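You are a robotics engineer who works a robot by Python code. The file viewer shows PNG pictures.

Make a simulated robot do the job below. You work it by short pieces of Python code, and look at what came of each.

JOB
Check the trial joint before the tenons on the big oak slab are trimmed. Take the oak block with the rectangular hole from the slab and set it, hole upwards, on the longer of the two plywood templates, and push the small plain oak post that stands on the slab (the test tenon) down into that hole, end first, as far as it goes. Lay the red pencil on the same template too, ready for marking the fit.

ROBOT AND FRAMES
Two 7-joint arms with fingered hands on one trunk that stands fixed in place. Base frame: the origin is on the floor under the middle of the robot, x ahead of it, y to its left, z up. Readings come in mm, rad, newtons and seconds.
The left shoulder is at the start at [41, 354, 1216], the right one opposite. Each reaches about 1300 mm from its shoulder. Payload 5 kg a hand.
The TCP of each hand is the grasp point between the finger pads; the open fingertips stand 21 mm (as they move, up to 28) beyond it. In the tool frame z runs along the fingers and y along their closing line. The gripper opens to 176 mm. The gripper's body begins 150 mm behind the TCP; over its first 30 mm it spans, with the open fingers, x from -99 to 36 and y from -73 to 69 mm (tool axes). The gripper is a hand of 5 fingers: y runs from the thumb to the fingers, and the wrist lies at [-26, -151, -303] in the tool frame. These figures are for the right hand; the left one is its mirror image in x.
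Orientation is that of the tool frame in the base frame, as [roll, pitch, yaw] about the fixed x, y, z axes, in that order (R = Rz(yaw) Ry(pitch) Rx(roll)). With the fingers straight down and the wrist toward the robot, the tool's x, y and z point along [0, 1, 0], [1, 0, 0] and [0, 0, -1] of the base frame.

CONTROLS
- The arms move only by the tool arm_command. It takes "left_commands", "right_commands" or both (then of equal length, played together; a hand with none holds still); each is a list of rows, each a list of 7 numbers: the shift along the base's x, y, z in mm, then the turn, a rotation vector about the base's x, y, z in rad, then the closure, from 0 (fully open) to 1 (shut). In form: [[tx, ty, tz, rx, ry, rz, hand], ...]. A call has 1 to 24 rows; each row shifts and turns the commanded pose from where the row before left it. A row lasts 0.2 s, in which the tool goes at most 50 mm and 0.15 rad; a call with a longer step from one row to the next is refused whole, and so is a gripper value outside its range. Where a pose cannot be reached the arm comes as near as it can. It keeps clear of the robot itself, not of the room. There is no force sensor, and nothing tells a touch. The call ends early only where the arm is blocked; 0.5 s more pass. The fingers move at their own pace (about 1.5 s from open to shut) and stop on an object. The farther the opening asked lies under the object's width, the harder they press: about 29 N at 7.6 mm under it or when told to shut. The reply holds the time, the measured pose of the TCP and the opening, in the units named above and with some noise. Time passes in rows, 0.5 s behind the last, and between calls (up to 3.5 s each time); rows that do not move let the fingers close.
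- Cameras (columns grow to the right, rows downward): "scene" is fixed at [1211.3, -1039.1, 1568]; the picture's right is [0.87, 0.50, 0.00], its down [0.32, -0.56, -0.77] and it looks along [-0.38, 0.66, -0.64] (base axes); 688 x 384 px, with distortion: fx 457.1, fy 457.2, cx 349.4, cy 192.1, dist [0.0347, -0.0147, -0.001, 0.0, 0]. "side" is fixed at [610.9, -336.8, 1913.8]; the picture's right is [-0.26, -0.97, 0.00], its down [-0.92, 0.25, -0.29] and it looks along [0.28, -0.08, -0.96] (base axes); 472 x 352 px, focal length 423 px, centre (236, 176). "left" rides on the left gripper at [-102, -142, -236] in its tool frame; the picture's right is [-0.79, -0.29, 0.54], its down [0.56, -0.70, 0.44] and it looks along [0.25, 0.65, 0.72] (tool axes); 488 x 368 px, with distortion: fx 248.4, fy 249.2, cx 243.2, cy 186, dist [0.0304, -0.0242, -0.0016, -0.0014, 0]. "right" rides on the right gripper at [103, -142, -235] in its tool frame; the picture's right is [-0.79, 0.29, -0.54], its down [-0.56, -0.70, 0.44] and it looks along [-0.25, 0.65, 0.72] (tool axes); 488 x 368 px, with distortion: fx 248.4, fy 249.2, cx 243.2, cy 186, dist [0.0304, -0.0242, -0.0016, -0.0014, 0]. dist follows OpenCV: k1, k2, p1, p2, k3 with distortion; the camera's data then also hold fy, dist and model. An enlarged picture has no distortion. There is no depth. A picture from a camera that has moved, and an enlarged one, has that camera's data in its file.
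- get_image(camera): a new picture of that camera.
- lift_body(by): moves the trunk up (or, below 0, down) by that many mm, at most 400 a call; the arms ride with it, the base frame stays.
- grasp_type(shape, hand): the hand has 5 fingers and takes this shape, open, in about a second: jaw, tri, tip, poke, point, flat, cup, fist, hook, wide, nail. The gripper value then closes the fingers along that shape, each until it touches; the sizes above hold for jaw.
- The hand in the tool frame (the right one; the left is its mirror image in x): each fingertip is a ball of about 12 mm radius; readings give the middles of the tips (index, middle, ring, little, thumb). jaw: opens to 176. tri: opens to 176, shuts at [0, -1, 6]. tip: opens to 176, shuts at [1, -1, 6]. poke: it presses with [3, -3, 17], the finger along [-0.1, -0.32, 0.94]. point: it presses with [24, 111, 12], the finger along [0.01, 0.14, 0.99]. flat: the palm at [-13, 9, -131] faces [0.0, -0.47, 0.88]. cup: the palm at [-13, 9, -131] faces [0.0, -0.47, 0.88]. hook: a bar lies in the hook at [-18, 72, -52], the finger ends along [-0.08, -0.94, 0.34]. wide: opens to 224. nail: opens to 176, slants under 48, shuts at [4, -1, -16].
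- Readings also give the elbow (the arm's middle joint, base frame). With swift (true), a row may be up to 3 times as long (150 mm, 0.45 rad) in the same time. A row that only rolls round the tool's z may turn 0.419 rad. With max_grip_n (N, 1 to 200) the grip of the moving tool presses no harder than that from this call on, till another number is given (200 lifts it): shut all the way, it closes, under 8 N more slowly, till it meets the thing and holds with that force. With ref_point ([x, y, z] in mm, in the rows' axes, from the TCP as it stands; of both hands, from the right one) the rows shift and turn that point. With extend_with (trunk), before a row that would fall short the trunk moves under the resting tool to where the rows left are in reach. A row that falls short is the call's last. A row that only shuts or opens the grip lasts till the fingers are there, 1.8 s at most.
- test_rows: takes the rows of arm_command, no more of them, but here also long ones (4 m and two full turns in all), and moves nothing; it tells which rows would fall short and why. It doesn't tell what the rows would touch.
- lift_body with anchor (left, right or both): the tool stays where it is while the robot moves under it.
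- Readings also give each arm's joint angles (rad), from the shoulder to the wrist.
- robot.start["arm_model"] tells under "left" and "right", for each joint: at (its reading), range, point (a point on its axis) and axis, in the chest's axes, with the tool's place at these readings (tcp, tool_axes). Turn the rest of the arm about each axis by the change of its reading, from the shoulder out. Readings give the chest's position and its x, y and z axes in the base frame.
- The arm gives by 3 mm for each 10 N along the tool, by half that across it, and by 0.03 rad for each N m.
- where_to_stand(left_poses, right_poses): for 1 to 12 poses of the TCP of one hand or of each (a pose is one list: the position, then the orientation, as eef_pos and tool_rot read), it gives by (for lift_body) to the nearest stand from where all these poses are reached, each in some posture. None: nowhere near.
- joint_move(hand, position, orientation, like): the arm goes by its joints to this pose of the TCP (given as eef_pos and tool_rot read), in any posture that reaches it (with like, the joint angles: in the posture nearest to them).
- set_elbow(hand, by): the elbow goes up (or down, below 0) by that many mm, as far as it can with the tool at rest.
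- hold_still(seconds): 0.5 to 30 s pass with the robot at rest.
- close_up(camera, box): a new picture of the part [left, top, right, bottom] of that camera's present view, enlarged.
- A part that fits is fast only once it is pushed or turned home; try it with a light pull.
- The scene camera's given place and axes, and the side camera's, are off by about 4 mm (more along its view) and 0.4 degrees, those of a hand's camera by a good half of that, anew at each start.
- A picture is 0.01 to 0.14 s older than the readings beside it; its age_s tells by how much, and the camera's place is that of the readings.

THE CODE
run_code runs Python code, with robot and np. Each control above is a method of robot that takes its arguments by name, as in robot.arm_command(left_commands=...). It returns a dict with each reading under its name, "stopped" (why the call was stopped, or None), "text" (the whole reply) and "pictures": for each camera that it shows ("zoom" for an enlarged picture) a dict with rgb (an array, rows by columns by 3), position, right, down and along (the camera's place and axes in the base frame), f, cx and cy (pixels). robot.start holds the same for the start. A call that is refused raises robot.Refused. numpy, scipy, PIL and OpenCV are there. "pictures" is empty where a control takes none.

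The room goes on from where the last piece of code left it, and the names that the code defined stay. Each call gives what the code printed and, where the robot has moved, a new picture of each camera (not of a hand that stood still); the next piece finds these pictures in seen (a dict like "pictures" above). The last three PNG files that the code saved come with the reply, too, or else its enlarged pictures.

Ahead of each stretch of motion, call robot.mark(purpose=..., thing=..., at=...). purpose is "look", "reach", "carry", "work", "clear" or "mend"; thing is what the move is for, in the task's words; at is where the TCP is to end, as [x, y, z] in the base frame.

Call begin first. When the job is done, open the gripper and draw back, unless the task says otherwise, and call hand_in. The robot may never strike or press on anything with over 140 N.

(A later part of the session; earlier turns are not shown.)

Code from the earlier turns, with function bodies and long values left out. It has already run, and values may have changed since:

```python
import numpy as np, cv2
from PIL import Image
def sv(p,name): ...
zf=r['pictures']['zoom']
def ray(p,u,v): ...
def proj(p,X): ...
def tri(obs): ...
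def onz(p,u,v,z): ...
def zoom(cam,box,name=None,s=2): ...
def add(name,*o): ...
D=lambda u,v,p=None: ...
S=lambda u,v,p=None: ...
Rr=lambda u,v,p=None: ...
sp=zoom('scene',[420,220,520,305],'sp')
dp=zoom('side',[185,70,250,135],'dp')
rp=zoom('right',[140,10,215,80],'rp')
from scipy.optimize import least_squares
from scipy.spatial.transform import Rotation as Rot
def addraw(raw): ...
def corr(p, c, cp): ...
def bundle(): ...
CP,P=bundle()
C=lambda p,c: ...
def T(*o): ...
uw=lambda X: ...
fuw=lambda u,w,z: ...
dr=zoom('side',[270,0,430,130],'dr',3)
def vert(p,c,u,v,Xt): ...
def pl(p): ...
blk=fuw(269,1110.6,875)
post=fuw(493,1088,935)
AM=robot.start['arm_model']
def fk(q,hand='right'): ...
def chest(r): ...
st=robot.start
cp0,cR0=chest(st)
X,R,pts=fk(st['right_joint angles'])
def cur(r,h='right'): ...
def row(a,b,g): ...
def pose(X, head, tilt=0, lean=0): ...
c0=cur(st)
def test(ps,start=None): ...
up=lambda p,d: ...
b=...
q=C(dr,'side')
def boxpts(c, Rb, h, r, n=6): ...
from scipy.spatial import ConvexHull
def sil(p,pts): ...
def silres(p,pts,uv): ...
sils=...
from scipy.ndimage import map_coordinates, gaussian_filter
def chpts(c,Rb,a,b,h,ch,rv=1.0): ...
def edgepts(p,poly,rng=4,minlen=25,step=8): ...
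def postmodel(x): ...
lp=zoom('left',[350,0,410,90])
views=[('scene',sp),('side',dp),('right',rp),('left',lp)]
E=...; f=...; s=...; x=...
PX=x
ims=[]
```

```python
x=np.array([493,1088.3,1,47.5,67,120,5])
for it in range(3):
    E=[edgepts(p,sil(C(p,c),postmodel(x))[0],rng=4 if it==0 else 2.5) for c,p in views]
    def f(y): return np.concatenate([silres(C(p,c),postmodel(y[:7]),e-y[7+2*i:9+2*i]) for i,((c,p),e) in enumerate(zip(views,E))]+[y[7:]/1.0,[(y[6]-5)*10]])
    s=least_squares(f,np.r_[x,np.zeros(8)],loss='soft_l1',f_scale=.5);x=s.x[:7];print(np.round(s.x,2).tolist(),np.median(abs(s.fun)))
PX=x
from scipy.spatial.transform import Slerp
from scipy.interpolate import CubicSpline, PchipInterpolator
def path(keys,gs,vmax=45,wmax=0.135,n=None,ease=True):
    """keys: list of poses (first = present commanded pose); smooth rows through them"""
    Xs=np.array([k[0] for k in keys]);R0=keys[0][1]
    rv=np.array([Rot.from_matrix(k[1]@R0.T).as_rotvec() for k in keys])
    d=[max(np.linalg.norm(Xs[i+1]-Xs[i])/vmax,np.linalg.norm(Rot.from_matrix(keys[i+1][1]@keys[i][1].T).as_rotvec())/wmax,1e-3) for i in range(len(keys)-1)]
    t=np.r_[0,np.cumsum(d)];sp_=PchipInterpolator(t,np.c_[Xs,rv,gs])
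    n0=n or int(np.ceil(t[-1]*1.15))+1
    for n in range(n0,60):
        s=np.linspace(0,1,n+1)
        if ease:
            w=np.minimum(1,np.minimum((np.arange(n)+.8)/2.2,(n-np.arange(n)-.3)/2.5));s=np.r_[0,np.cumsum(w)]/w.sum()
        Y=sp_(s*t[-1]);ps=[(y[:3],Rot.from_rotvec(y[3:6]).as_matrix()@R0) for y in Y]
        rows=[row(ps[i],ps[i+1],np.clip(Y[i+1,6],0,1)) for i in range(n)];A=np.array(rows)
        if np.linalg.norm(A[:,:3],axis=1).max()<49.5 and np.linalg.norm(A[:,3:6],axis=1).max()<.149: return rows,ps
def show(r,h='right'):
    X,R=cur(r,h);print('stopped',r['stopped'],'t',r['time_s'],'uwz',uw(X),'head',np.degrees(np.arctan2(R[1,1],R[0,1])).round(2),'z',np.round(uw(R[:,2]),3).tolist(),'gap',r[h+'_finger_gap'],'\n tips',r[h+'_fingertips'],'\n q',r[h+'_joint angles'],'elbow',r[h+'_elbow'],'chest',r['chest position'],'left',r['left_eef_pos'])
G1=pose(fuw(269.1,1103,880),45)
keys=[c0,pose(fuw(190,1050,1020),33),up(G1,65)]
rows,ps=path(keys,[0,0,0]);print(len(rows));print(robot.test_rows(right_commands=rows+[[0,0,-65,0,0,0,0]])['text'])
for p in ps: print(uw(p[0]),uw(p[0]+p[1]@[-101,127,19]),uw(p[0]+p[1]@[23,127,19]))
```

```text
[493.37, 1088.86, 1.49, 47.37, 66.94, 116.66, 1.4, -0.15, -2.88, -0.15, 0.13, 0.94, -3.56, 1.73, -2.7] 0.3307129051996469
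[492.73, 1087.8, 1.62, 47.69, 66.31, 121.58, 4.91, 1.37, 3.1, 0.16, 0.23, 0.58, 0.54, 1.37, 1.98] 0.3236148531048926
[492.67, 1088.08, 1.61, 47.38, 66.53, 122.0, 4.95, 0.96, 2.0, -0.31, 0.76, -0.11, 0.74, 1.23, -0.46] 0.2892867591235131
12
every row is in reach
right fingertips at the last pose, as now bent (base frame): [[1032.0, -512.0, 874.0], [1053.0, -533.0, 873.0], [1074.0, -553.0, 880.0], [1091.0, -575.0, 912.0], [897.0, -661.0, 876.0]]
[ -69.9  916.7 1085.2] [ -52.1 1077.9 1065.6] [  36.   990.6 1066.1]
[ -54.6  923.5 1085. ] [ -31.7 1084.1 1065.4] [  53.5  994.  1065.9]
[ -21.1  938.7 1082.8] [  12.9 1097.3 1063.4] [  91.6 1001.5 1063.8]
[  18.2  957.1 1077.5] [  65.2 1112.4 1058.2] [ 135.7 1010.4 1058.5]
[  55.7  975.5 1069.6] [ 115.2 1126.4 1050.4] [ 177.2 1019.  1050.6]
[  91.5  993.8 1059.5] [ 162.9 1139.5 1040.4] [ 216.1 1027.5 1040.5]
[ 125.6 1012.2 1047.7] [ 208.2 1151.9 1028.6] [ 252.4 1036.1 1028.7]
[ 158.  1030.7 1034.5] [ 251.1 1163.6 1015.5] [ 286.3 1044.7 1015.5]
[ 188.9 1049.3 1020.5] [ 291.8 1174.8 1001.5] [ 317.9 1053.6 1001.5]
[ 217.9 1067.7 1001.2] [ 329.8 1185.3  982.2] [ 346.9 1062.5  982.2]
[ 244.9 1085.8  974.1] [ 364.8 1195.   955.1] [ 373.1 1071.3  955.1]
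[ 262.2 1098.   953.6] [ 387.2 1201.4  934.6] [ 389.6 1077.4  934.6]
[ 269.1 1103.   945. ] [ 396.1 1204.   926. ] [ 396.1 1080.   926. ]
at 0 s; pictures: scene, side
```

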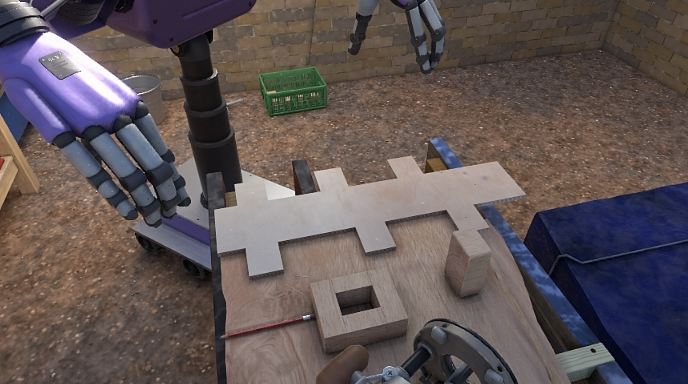

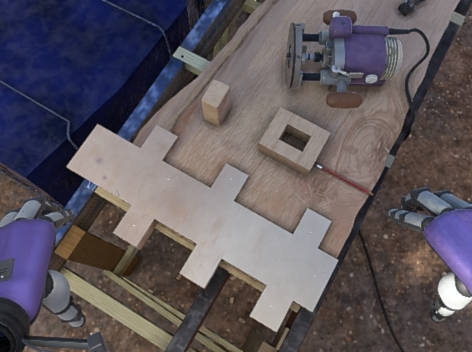

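```python
robot.mark(purpose='reach',thing='oak block with the rectangular hole',at=G1[0].tolist())
r=robot.arm_command(right_commands=rows);show(r);CMD=ps[-1]
```

```text
stopped None t 3.9 uwz [ 267.  1102.5  945.6] head 44.64 z [0.003, -0.001, -1.0] gap 175.8 
 tips [[11.4, 100.6, 5.2], [-18.4, 99.5, 6.6], [-48.8, 101.0, -0.1], [-74.7, 97.6, -31.6], [0.0, -101.2, 4.2]] 
 q [1.312, 0.681, -0.548, 0.894, 1.293, -1.497, -0.789] elbow [431.1, -650.6, 1110.0] chest [38.5, -0.4, 1217.3] left [763.3, -49.8, 1091.9]
at 4 s; pictures: scene, right, side
```

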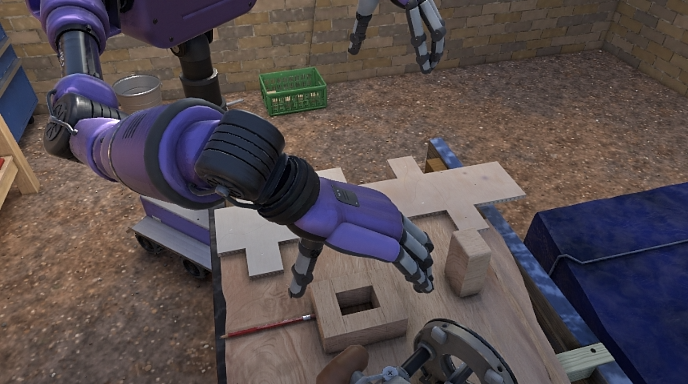

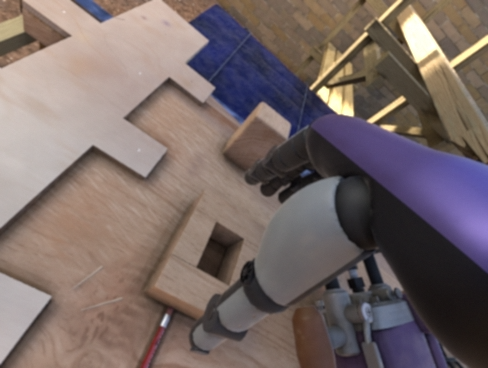

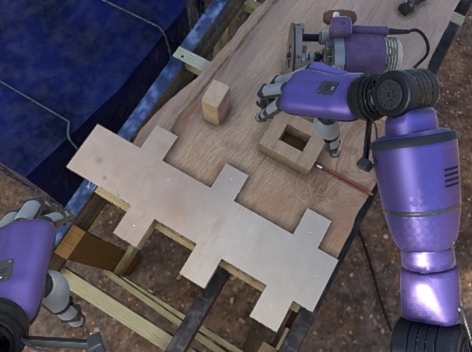

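```python
def overlay(p,c,pts,name,s=3,lines=()):
    im=cv2.resize(p['rgb'],None,fx=s,fy=s,interpolation=cv2.INTER_CUBIC).copy();q=C(p,c)
    for X in pts:
        k=proj(q,X)[0]*s-.5
        if np.abs(k).max()<5000: cv2.circle(im,tuple(np.round(k*16).astype(int)),2*16,(0,255,0),1,cv2.LINE_AA,4)
    for L in lines:
        cv2.polylines(im,[np.round((proj(q,np.array(L))*s-.5)*16).astype(np.int32)],True,(0,255,0),1,cv2.LINE_AA,4)
    Image.fromarray(im).save(name+'.png')
r2=zoom('right',[0,40,300,368])
overlay(r2,'right',[P[n] for n in P],'o1')
print({a:b for a,b in r2.items() if a!='rgb'})
```

```text
{'position': array([ 795. , -620.1, 1180.1]), 'right': array([ 0.8, -0.4,  0.5]), 'down': array([-0.1, -0.9, -0.4]), 'along': array([ 0.6,  0.3, -0.7]), 'f': 281.8, 'cx': 285.6, 'cy': 163.9, 'age_s': 0.02}
at 4 s; pictures: o1.png
```

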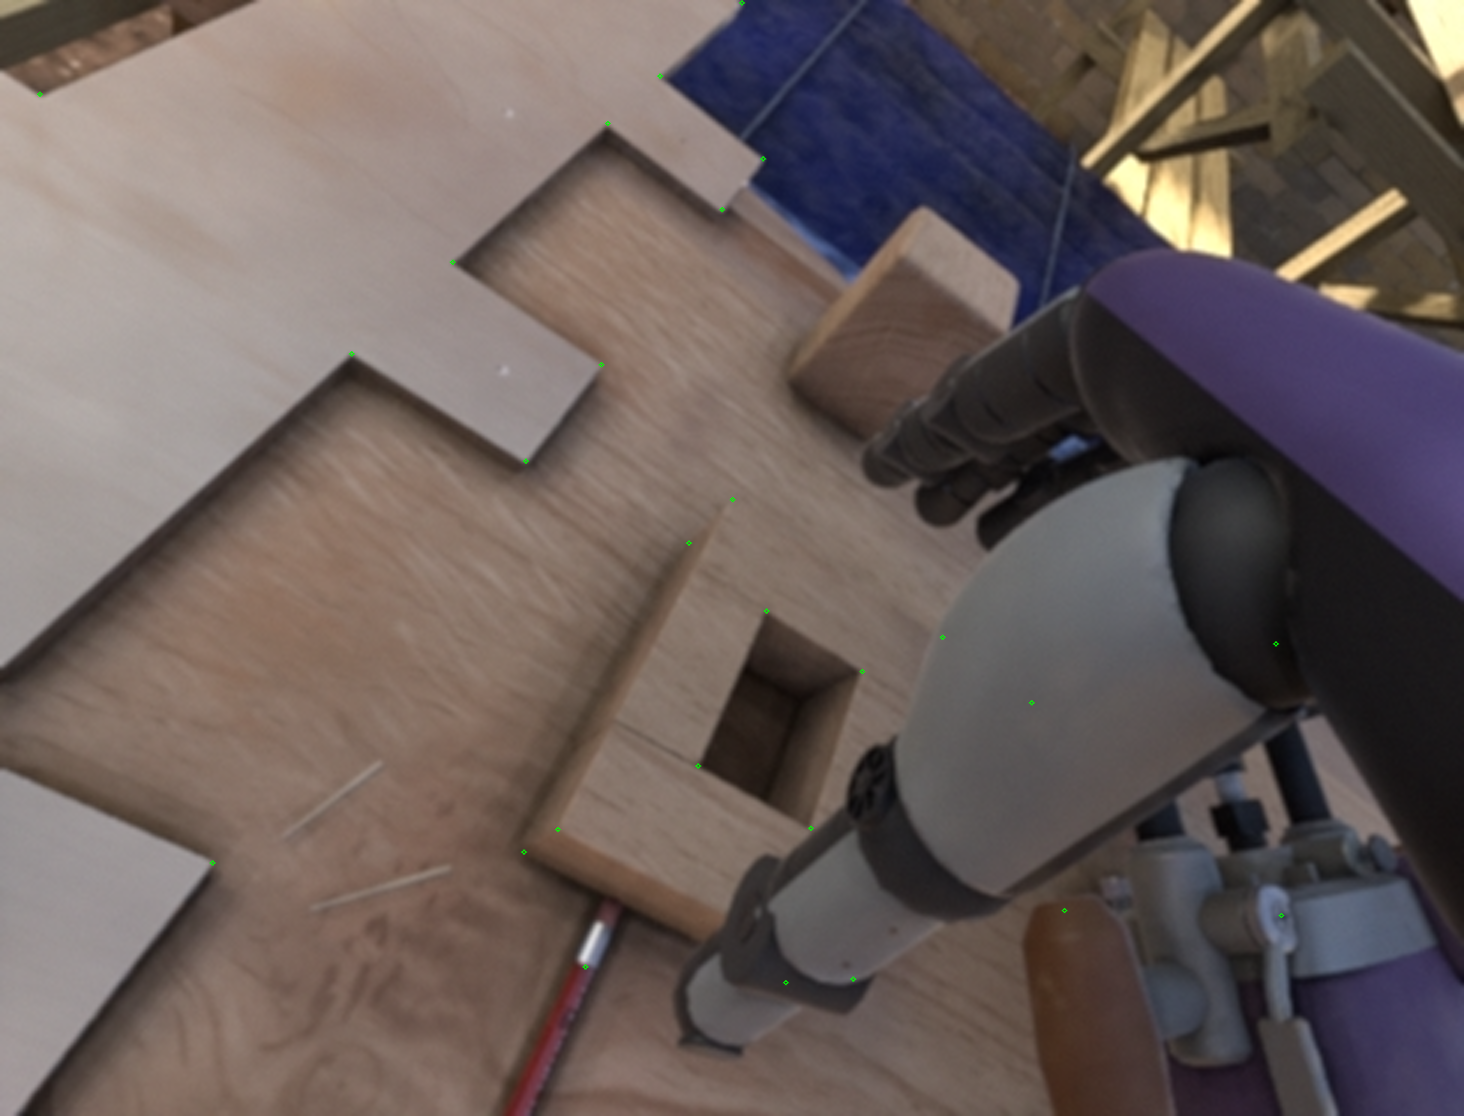

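```python
c=cur(r)
rows,ps=path([c,G1],[0,0],vmax=30)
print(np.array(rows))
r=robot.arm_command(right_commands=rows+[[0,0,0,0,0,0,0],[0,0,0,0,0,0,0.27],[0,0,0,0,0,0,0.27]]);show(r)
```

```text
[[  0.3   0.2 -11.1  -0.    0.    0.    0. ]
 [  0.7   0.4 -25.1  -0.    0.    0.    0. ]
 [  0.6   0.4 -20.8  -0.    0.    0.    0. ]
 [  0.2   0.1  -8.6  -0.    0.    0.    0. ]]
stopped None t 6.5 uwz [ 270.2 1103.2  878.7] head 45.45 z [-0.004, -0.002, -1.0] gap 146.3 
 tips [[10.0, 84.6, 7.1], [-19.0, 85.4, 7.3], [-48.3, 84.7, -0.3], [-75.0, 81.4, -23.3], [1.0, -85.2, 5.7]] 
 q [1.248, 0.674, -0.569, 0.873, 1.309, -1.424, -0.84] elbow [423.8, -650.0, 1083.6] chest [38.6, 1.1, 1216.7] left [763.6, -49.8, 1091.7]
at 7 s; pictures: scene, right, side
```

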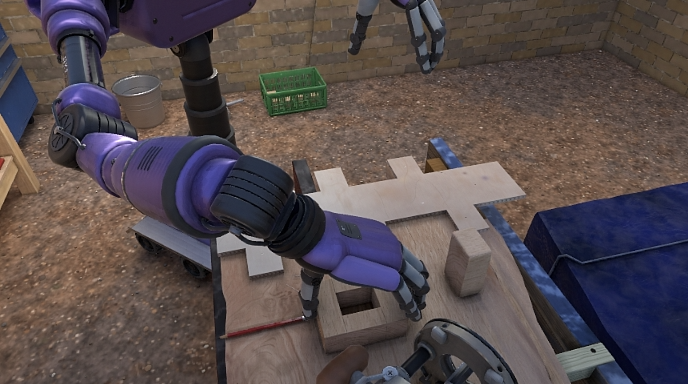

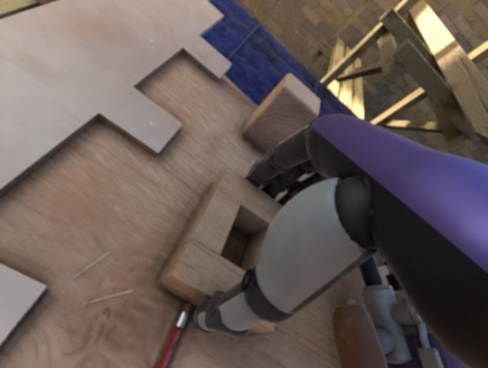

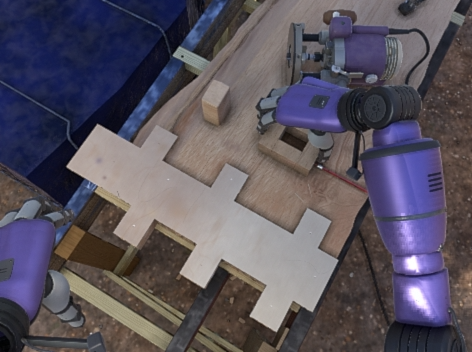

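```python
rG=r
B1=pose(fuw(322,814,892),45)
robot.mark(purpose='carry',thing='oak block with the rectangular hole',at=B1[0].tolist())
keys=[G1,(G1[0]+fuw(0,-4,30),G1[1]),pose(fuw(280,1045,940),45),pose(fuw(314,860,935),45),up(B1,14)]
rows,ps=path(keys,[.27]*5,vmax=40);print(len(rows))
print(robot.test_rows(right_commands=rows+[[0,0,-14,0,0,0,.27]])['text'])
r=robot.arm_command(right_commands=rows);show(r);CMD=ps[-1]
```

```text
11
every row is in reach
right fingertips at the last pose, as now bent (base frame): [[856.0, -280.0, 885.0], [877.0, -300.0, 885.0], [897.0, -321.0, 892.0], [915.0, -342.0, 916.0], [743.0, -407.0, 886.0]]
stopped None t 9.2 uwz [322.7 814.6 906.1] head 45.27 z [-0.002, 0.005, -1.0] gap 129.5 
 tips [[10.0, 76.3, 6.9], [-19.2, 76.0, 7.0], [-47.7, 77.9, 0.4], [-75.3, 79.2, -23.6], [-0.2, -78.0, 6.7]] 
 q [0.974, 0.77, -0.569, 1.765, 1.222, -1.44, -0.143] elbow [349.9, -685.4, 1006.9] chest [40.2, -0.8, 1215.5] left [763.5, -49.7, 1091.9]
at 9 s; pictures: scene, right, side
```

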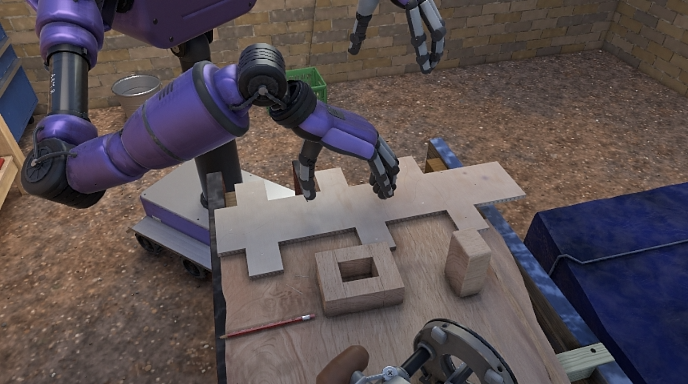

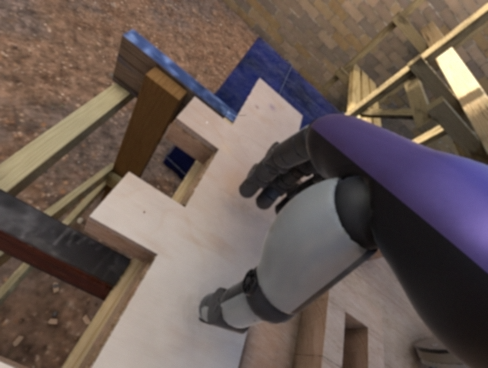

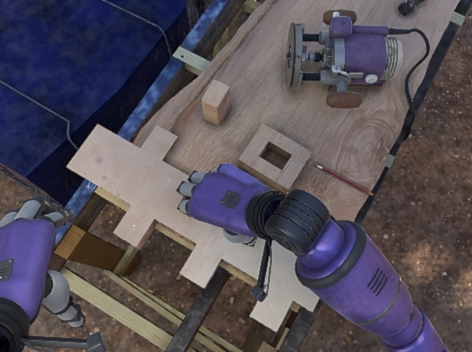

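```python
sb2=zoom('scene',[295,220,425,330],'sb2')
db2=zoom('side',[225,115,325,200],'db2')
```

```text
at 9 s; pictures: sb2.png, db2.png
```

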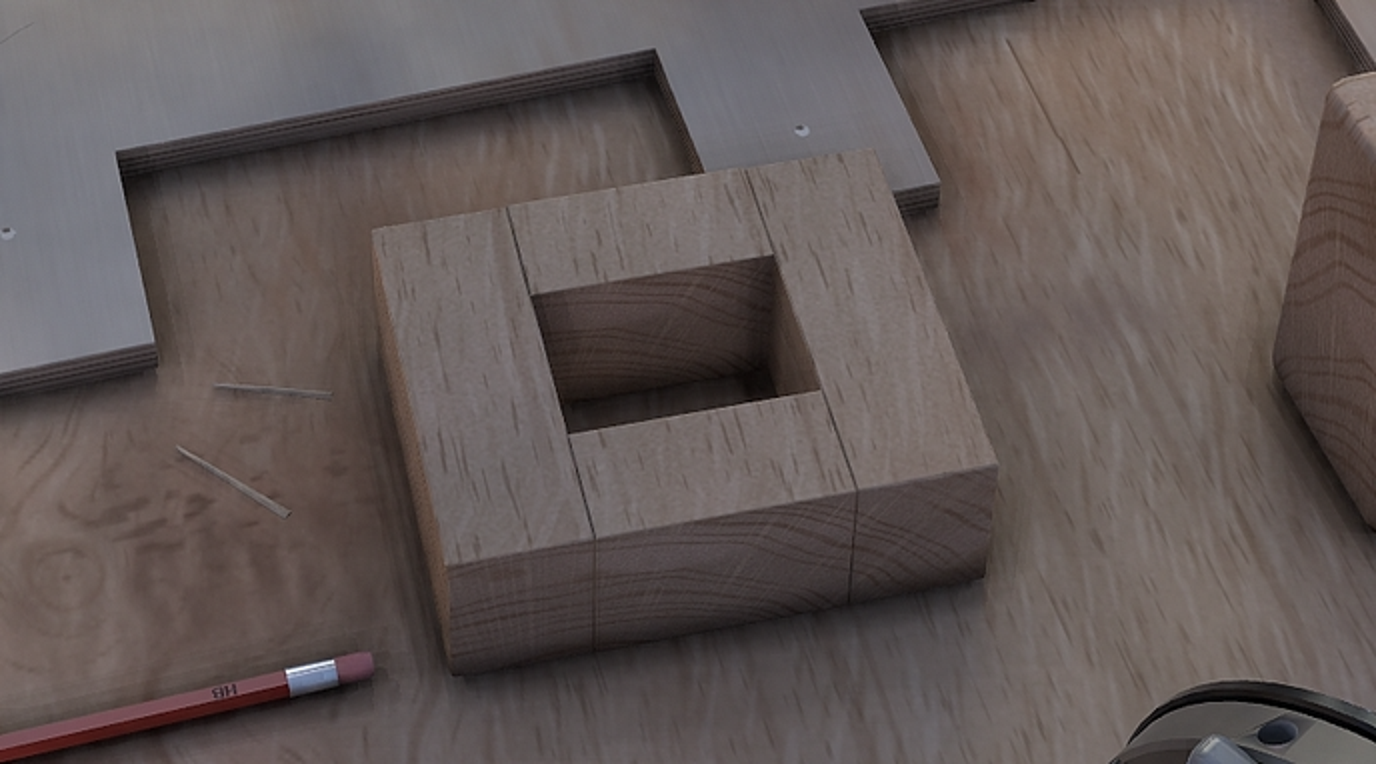

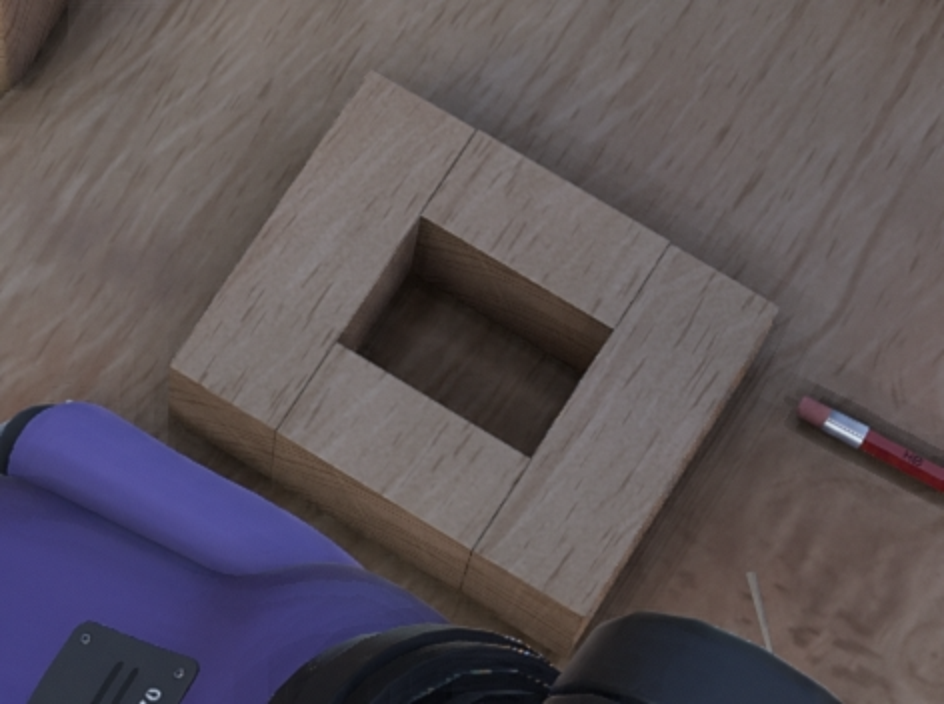

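```python
Q={}
for n,(a,b) in {'A':((171,366),(874,149)),'B':((585,617),(373,229)),'C':((778,310),(449,565)),'D':((373,70),(998,463)),'a':((337,340),(774,254)),'b':((530,458),(531,296)),'c':((614,330),(568,434)),'d':((421,216),(821,391))}.items():
    X,e=T(('side',db2,2,*a),('scene',sb2,2,*b));Q[n]=X;print(n,uw(X),e)
ctr=np.mean([Q[n] for n in Q],0);print(uw(ctr))
for a,b in ['BA','CD','ba','cd','BC','AD']:
    d=Q[b]-Q[a];print(a,b,np.linalg.norm(d).round(1),np.degrees(np.arctan2(d[1],d[0])).round(2))
print('ferrule',uw(T(('side',db2,2,865,438),('scene',sb2,2,288,684))[0]))
sh=zoom('scene',[280,100,420,215],'sh')
print(r['text'])
```

```text
A [366.8 986.2 887.6] [0.2 0.2]
B [218.1 979.5 888.3] [0.2 0.2]
C [ 213.  1097.5  887.1] [0.4 0.4]
D [ 361.3 1104.5  888.3] [0.3 0.3]
a [ 326.1 1019.   889. ] [0.1 0.1]
b [ 256.1 1015.6  888.3] [0.2 0.2]
c [ 253.6 1065.4  888.4] [0. 0.]
d [ 323.8 1068.7  887.9] [0. 0.]
[ 289.9 1042.   888.1]
B A 148.9 42.41
C D 148.4 42.32
b a 70.1 42.2
c d 70.3 42.33
B C 118.2 -47.46
A D 118.4 -47.7
ferrule [ 169.4 1091.1  842.4]
time_s: 9.2
left_eef_pos: [763.5, -49.7, 1091.9]
left_tool_rot: [3.141, 0.0, 1.573]
left_finger_gap: 175.5
left_shape: jaw
left_fingertips: [[-10.2, 100.4, 6.0], [18.6, 100.1, 7.1], [48.2, 101.4, -0.3], [75.0, 98.5, -32.2], [0.1, -101.0, 3.3]]
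left_joint angles: [1.511, 0.089, -1.007, 1.686, 0.744, -1.981, 1.176]
left_elbow: [539.4, 368.9, 1164.3]
right_eef_pos: [804.2, -347.8, 906.1]
right_tool_rot: [-3.14, 0.005, 2.361]
right_finger_gap: 129.5
right_shape: jaw
right_fingertips: [[10.0, 76.3, 6.9], [-19.2, 76.0, 7.0], [-47.7, 77.9, 0.4], [-75.3, 79.2, -23.6], [-0.2, -78.0, 6.7]]
right_joint angles: [0.974, 0.77, -0.569, 1.765, 1.222, -1.44, -0.143]
right_elbow: [349.9, -685.4, 1006.9]
right joints allow a turn about the tool's z of: [3.142, -2.793]
trunk travel left (down, up): [-375.0, 426.0]
chest position: [40.2, -0.8, 1215.5]
chest axes: [[0.9951, 0.0001, -0.0986], [-0.0001, 1.0, 0.0001], [0.0986, -0.0001, 0.9951]]
at 9 s; pictures: sh.png
```

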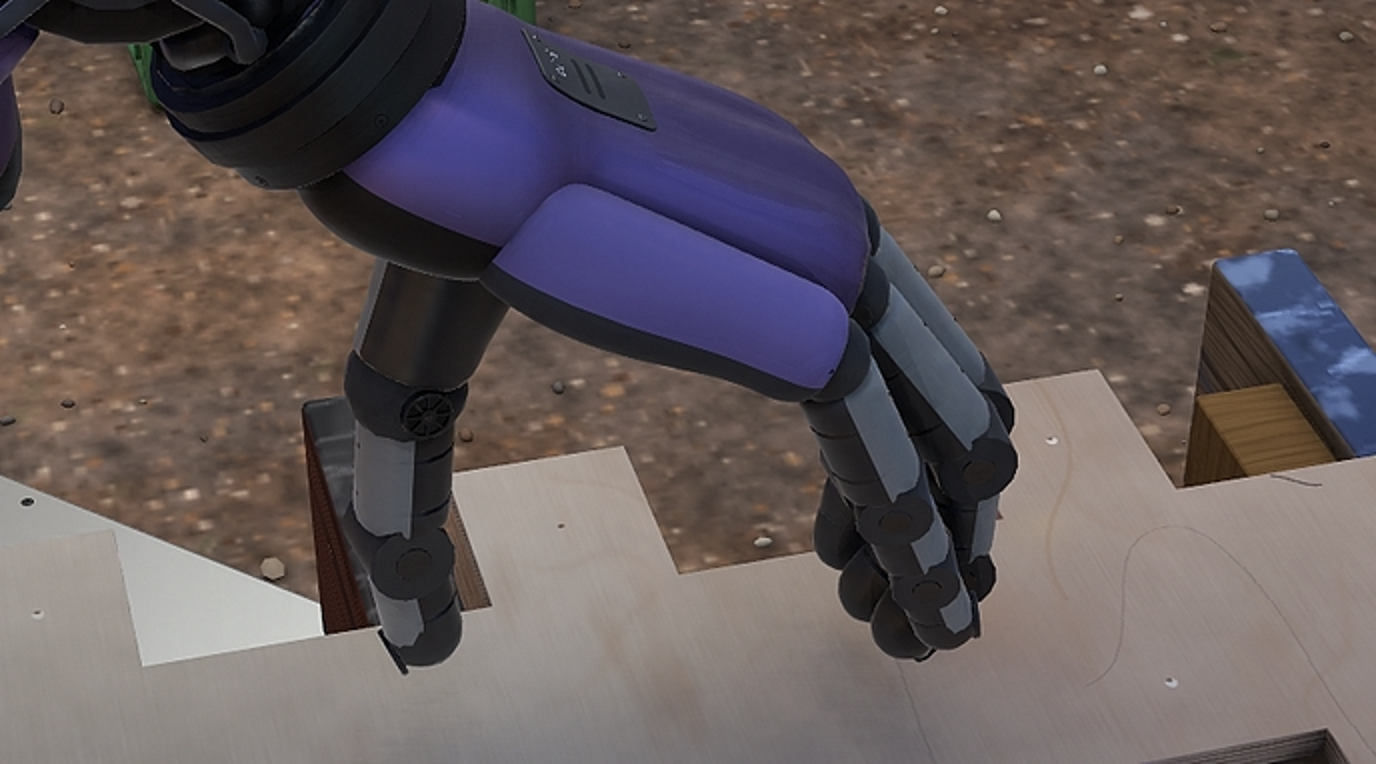

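```python
print([x[6] for x in rows])
hb=-47.65
G2=pose(ctr*[1,1,0]+[0,0,863.5],hb);G2=(G2[0]+G2[1][:,0]*2.5,G2[1])
robot.mark(purpose='mend',thing='oak block with the rectangular hole',at=G2[0].tolist())
r=robot.grasp_type(shape='tri',hand='right');show(r)
keys=[CMD,pose(fuw(312,890,945),15),pose(fuw(297,1010,945),-35),up(G2,58)]
rows,ps=path(keys,[0,0,0,0]);print(len(rows))
print(robot.test_rows(right_commands=rows+[[0,0,-58,0,0,0,0]])['text'])
for p in ps: print(uw(p[0]),uw(p[0]+p[1]@[-101,127,19]),uw(p[0]+p[1]@[23,127,19]),uw(p[0]+p[1]@[103,-142,-235]))
```

```text
[0.27, 0.27, 0.27, 0.27, 0.27, 0.27, 0.27, 0.27, 0.27, 0.27, 0.27]
stopped None t 10.1 uwz [322.4 814.6 906.5] head 45.16 z [-0.001, 0.001, -1.0] gap 174.2 
 tips [[14.5, 97.3, 7.3], [-14.7, 99.9, 7.8], [-44.4, -12.8, -93.3], [-64.0, -17.7, -95.3], [-0.2, -101.4, 4.4]] 
 q [0.974, 0.77, -0.569, 1.765, 1.223, -1.44, -0.143] elbow [349.5, -690.3, 1004.8] chest [40.1, -0.8, 1215.5] left [763.4, -49.7, 1091.8]
15
every row is in reach
right fingertips at the last pose, as now bent (base frame): [[1021.0, -591.0, 856.0], [1001.0, -613.0, 856.0], [903.0, -550.0, 956.0], [885.0, -560.0, 960.0], [876.0, -455.0, 859.0]]
[322. 814. 906.] [449. 915. 887.] [449. 791. 887.] [ 180.  711. 1141.]
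[321.1 820.6 910.6] [443.5 927.2 891.6] [449.  803.3 891.6] [ 183.9  711.4 1145.6]
[319.1 835.4 921.1] [430.2 953.8 902.1] [448.1 831.1 902.1] [ 193.6  712.9 1156.1]
[316.8 853.4 932.8] [412.4 984.5 913.8] [445.3 864.9 913.8] [ 207.2  716.4 1167.8]
[314.4 871.2 941.4] [ 393.3 1013.   922.4] [440.6 898.4 922.4] [ 222.5  721.8 1176.4]
[312.2 888.7 945. ] [ 373.  1039.1  926. ] [434.  931.2 926. ] [ 239.2  729.2 1180. ]
[310. 906. 945.] [ 351.9 1062.7  926. ] [425.7 963.1 926. ] [ 257.2  738.7 1180. ]
[307.9 922.9 945. ] [ 330.3 1083.6  926. ] [415.8 993.8 926. ] [ 276.   750.4 1180. ]
[305.9 939.6 945. ] [ 308.4 1101.9  926. ] [ 404.2 1023.2  926. ] [ 295.4  764.5 1180. ]
[303.9 956.3 945. ] [ 286.4 1117.6  926. ] [ 391.2 1051.3  926. ] [ 315.   781.2 1180. ]
[301.8 973.  945. ] [ 264.7 1130.9  926. ] [ 376.8 1078.   926. ] [ 334.3  800.6 1180. ]
[299.7 989.9 945. ] [ 243.4 1142.1  926. ] [ 361.2 1103.3  926. ] [ 353.1  822.8 1180. ]
[ 297.4 1007.1  945. ] [ 222.9 1151.3  926. ] [ 344.6 1127.2  926. ] [ 370.9  847.8 1180. ]
[ 294.9 1024.8  937.7] [ 203.3 1158.7  918.7] [ 327.  1149.8  918.7] [ 387.4  875.8 1172.7]
[ 293.1 1037.1  926.2] [ 190.6 1162.9  907.2] [ 314.6 1164.3  907.2] [ 397.8  896.3 1161.2]
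[ 292.3 1042.2  921.5] [ 185.6 1164.3  902.5] [ 309.5 1170.1  902.5] [ 401.8  905.1 1156.5]
at 10 s; pictures: scene, right, side
```

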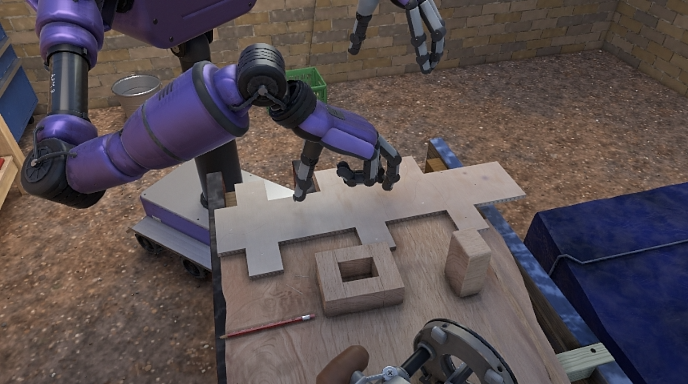

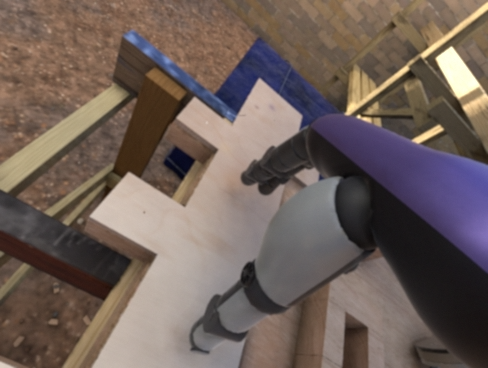

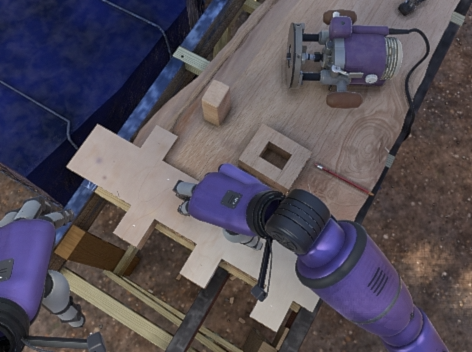

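```python
G2=pose(ctr*[1,1,0]+[0,0,863.5],hb)
robot.mark(purpose='mend',thing='oak block with the rectangular hole',at=G2[0].tolist())
keys=[CMD,pose(fuw(312,890,945),15),pose(fuw(296,1010,945),-35),up(G2,58)]
rows,ps=path(keys,[0,0,0.05,0.1])
r=robot.arm_command(right_commands=rows);show(r);CMD=ps[-1];print(uw(CMD[0]))
r3=zoom('right',[0,0,488,368])
overlay(r3,'right',[P[n] for n in P if n[0] in 'TN']+list(Q.values()),'o1')
```

```text
stopped None t 13.6 uwz [ 291.7 1040.6  920.2] head -47.6 z [0.002, -0.002, -1.0] gap 164.7 
 tips [[14.9, 89.2, 9.1], [-15.2, 91.1, 7.2], [-44.2, -13.7, -97.2], [-64.5, -13.7, -108.3], [0.1, -94.1, 5.7]] 
 q [1.157, 0.606, -0.677, 1.456, 0.38, -1.82, 1.117] elbow [426.9, -618.5, 1039.5] chest [40.1, -0.7, 1215.5] left [763.5, -49.7, 1091.8]
[ 289.9 1042.   921.5]
at 14 s; pictures: scene, right, side, o1.png
```

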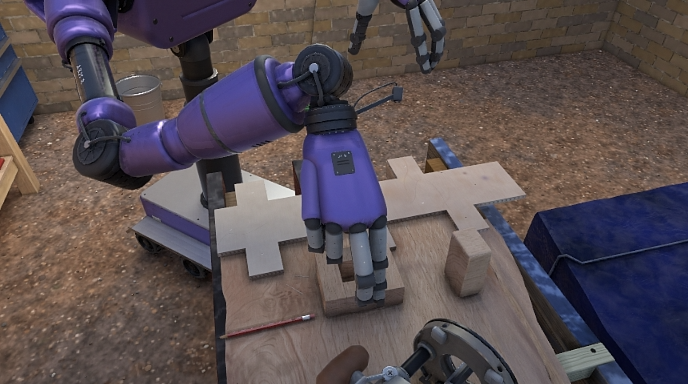

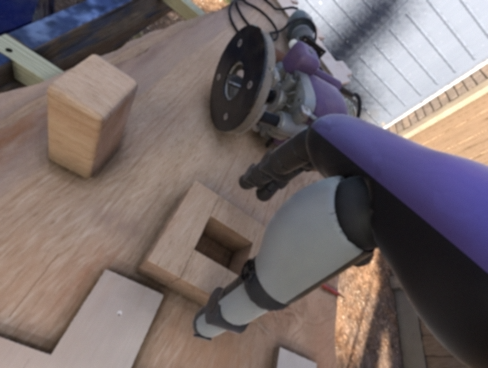

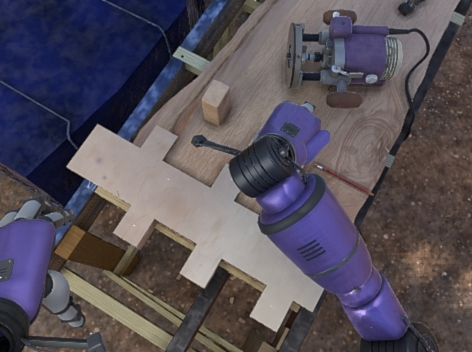

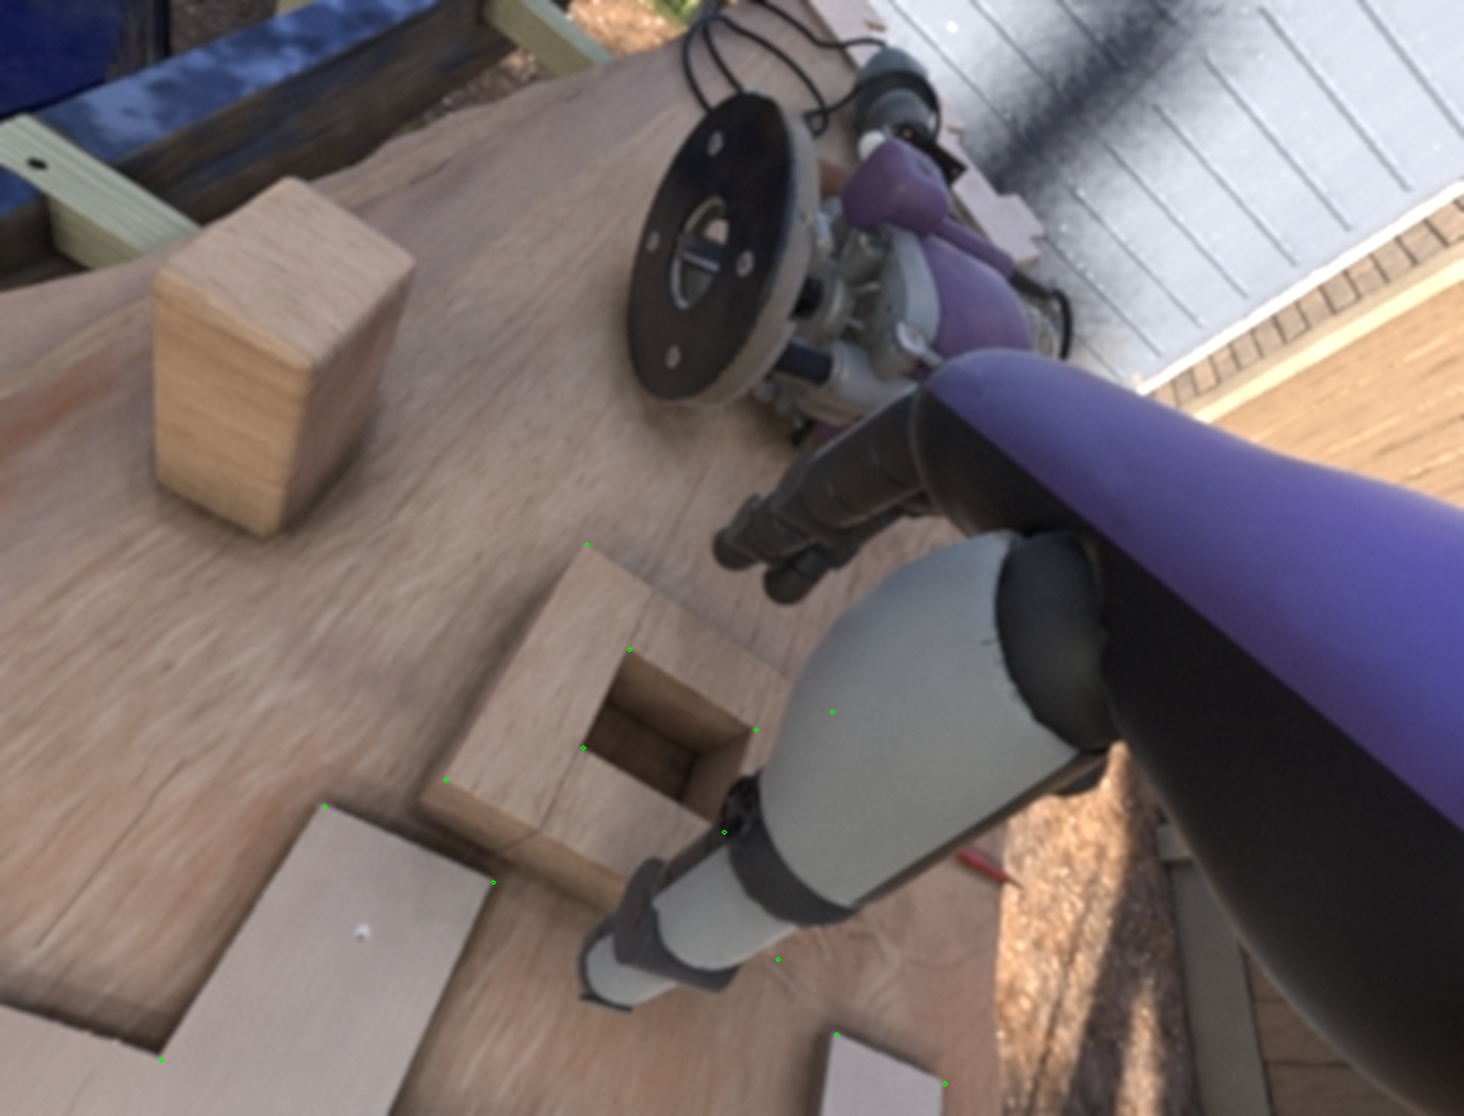

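```python
zf2=zoom('right',[255,0,375,110],'zf2',3)
rp2=zoom('right',[30,45,160,190])
```

```text
at 14 s; pictures: zf2.png
```

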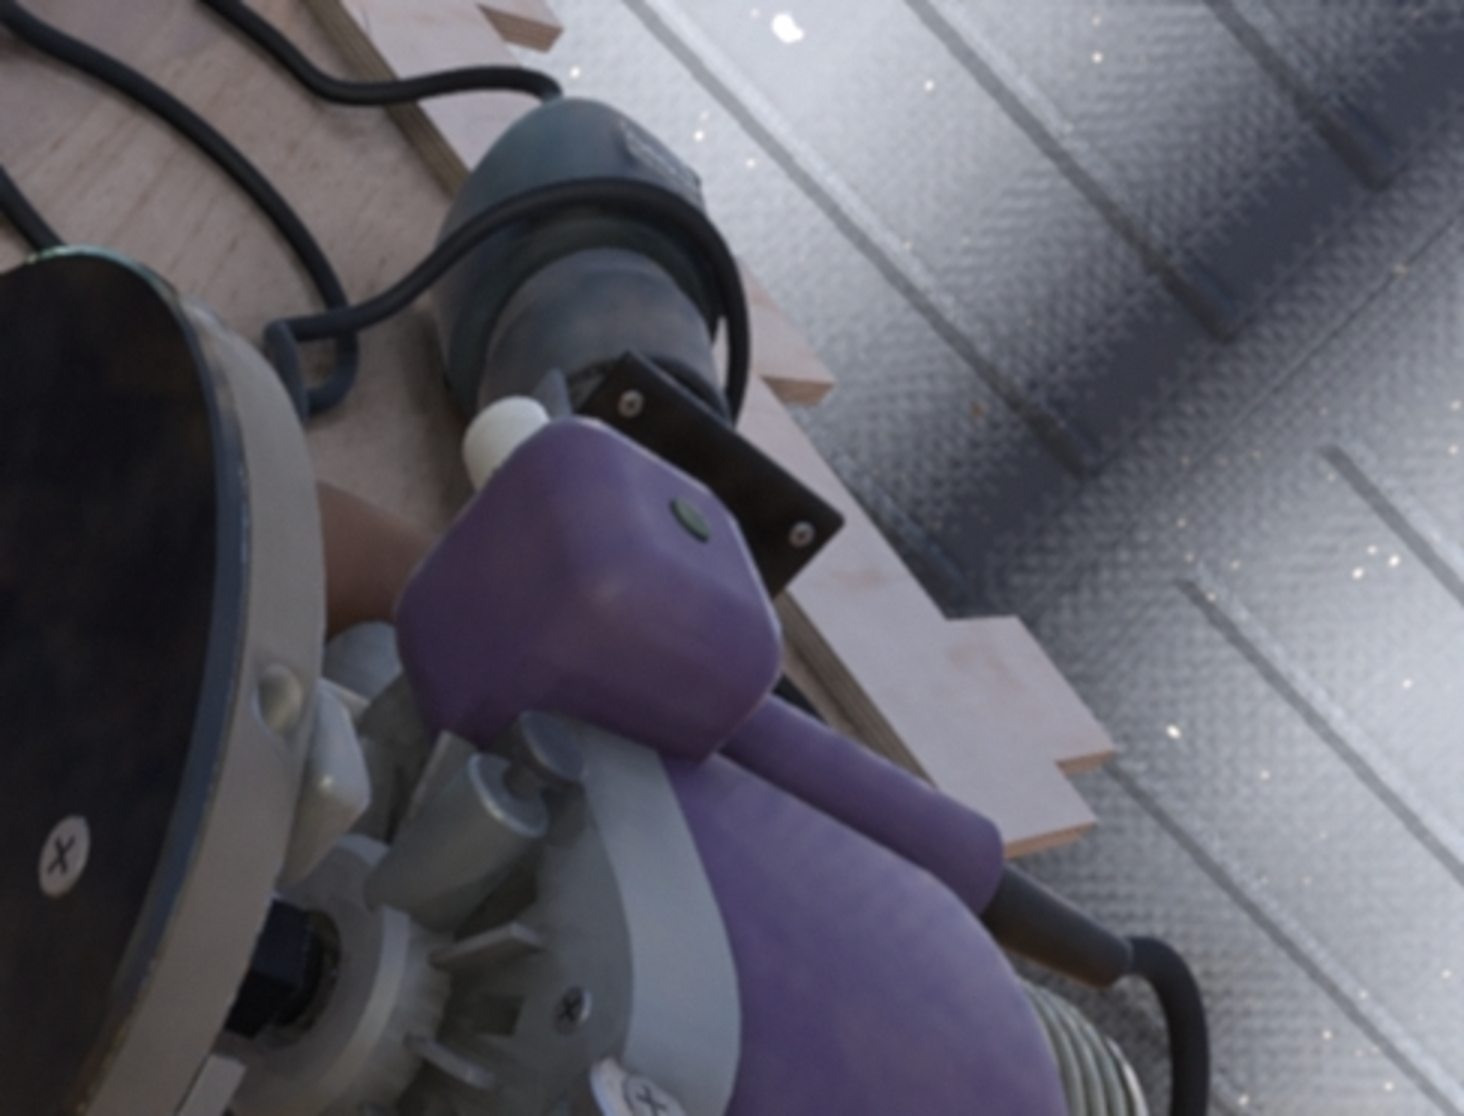

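```python
for z in (850,857): print('far template right end',uw(onz(C(zf2,'right'),1096/3,820/3,z)),'left end',uw(onz(C(zf,'right'),238,154,z)))
c=cur(r)
tgt=(G2[0]+fuw(-0.8,0.7,1.0),G2[1])
rows,ps=path([CMD,tgt],[0.1,0.1],vmax=25)
r=robot.arm_command(right_commands=rows+[[0,0,0,0,0,0,0.1],[0,0,0,0,0,0,1.0],[0,0,0,0,0,0,1.0]]);show(r);CMD=tgt
rG=r
g_r=zoom('right',[80,150,330,368],'g_r',2)
g_s=zoom('scene',[295,220,425,330],'g_s',2)
```

```text
far template right end [ -16.6 1977.5  850. ] left end [ 521.2 2149.6  850. ]
far template right end [  -7. 1953.  857.] left end [ 512.  2128.7  857. ]
stopped None t 17.5 uwz [ 290.6 1043.8  865.6] head -47.49 z [0.002, -0.005, -1.0] gap 130.0 
 tips [[13.9, 81.0, 11.2], [-15.6, 69.2, 7.4], [-43.1, -12.2, -108.2], [-63.5, -12.2, -119.2], [0.9, -70.3, 6.6]] 
 q [1.087, 0.606, -0.675, 1.443, 0.356, -1.752, 1.138] elbow [411.9, -617.0, 1010.4] chest [40.3, -0.8, 1215.5] left [763.6, -49.7, 1091.6]
at 17 s; pictures: scene, right, side, g_r.png, g_s.png
```

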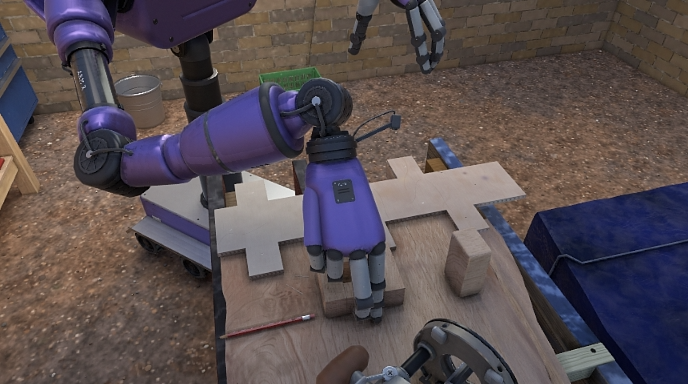

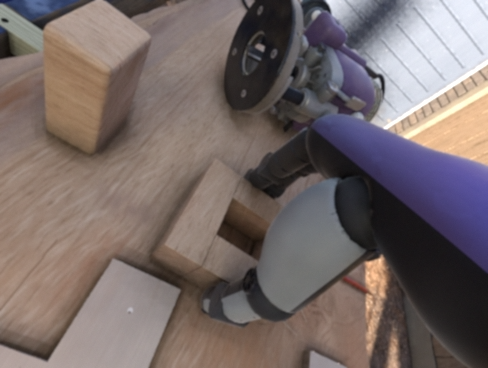

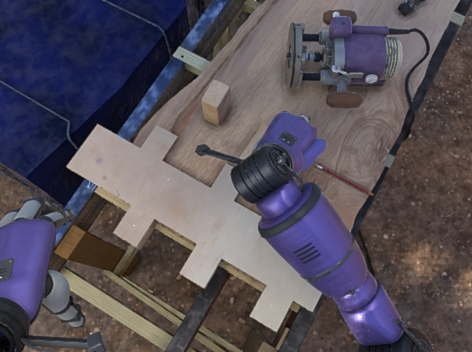

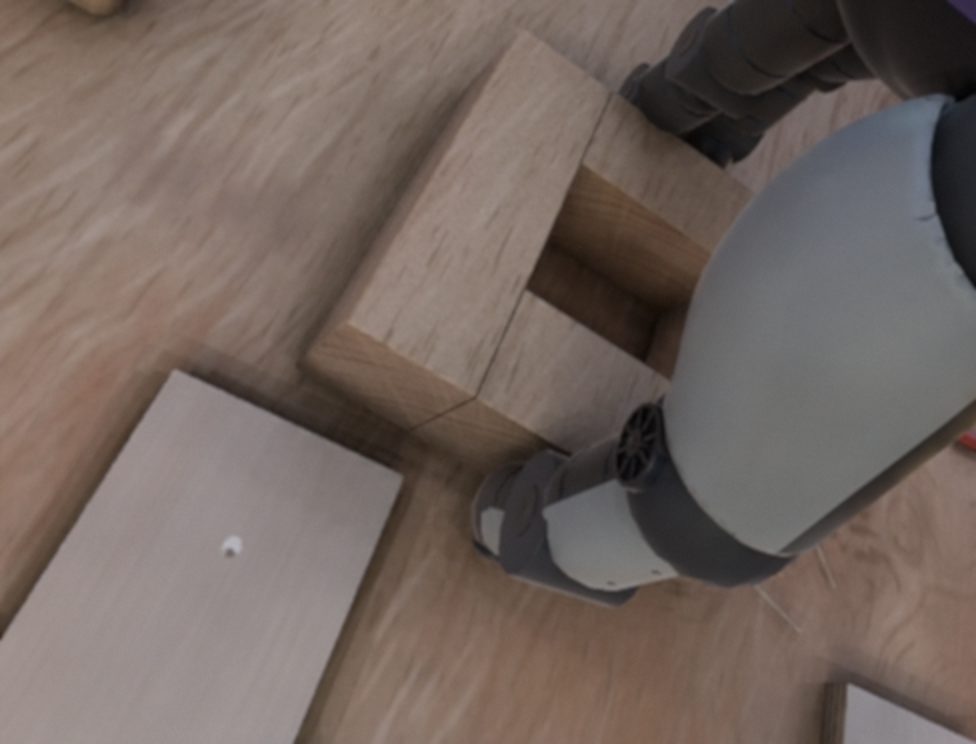

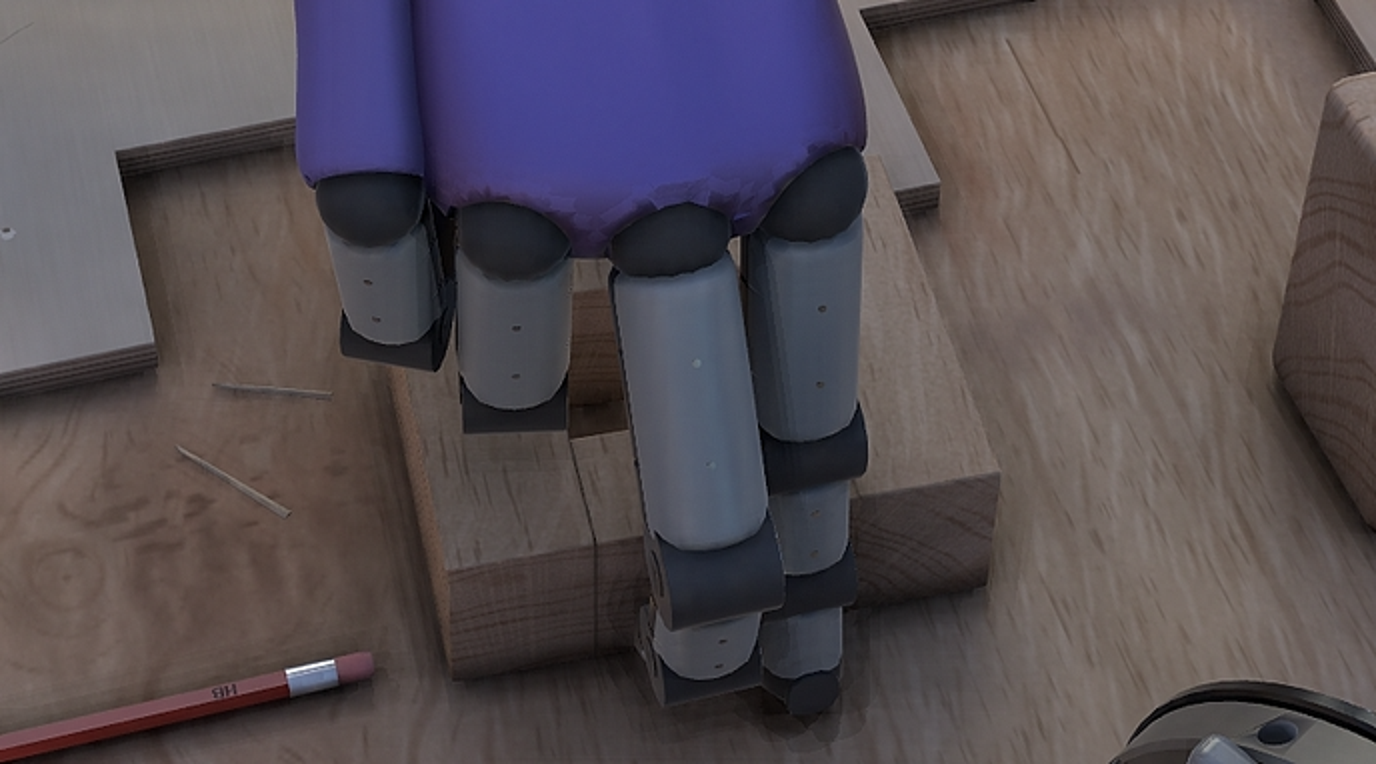

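```python
rows=[[0,0,4,0,0,0,1.0],[0,0,8,0,0,0,1.0],[0,0,8,0,0,0,1.0]]
r=robot.arm_command(right_commands=rows);show(r);CMD=up(CMD,20)
l_r=zoom('right',[80,150,330,368],'l_r',2)
l_s=zoom('scene',[295,220,425,330],'l_s',2)
```

```text
stopped None t 19.3 uwz [ 289.  1042.9  884.4] head -47.49 z [0.002, -0.001, -1.0] gap 130.5 
 tips [[15.0, 80.4, 10.2], [-15.6, 69.2, 7.4], [-44.2, -7.8, -114.3], [-65.0, -10.8, -123.8], [0.6, -71.1, 6.2]] 
 q [1.114, 0.613, -0.684, 1.454, 0.37, -1.777, 1.134] elbow [416.5, -622.2, 1017.7] chest [40.6, -0.9, 1215.3] left [763.8, -49.8, 1091.6]
at 19 s; pictures: scene, right, side, l_r.png, l_s.png
```

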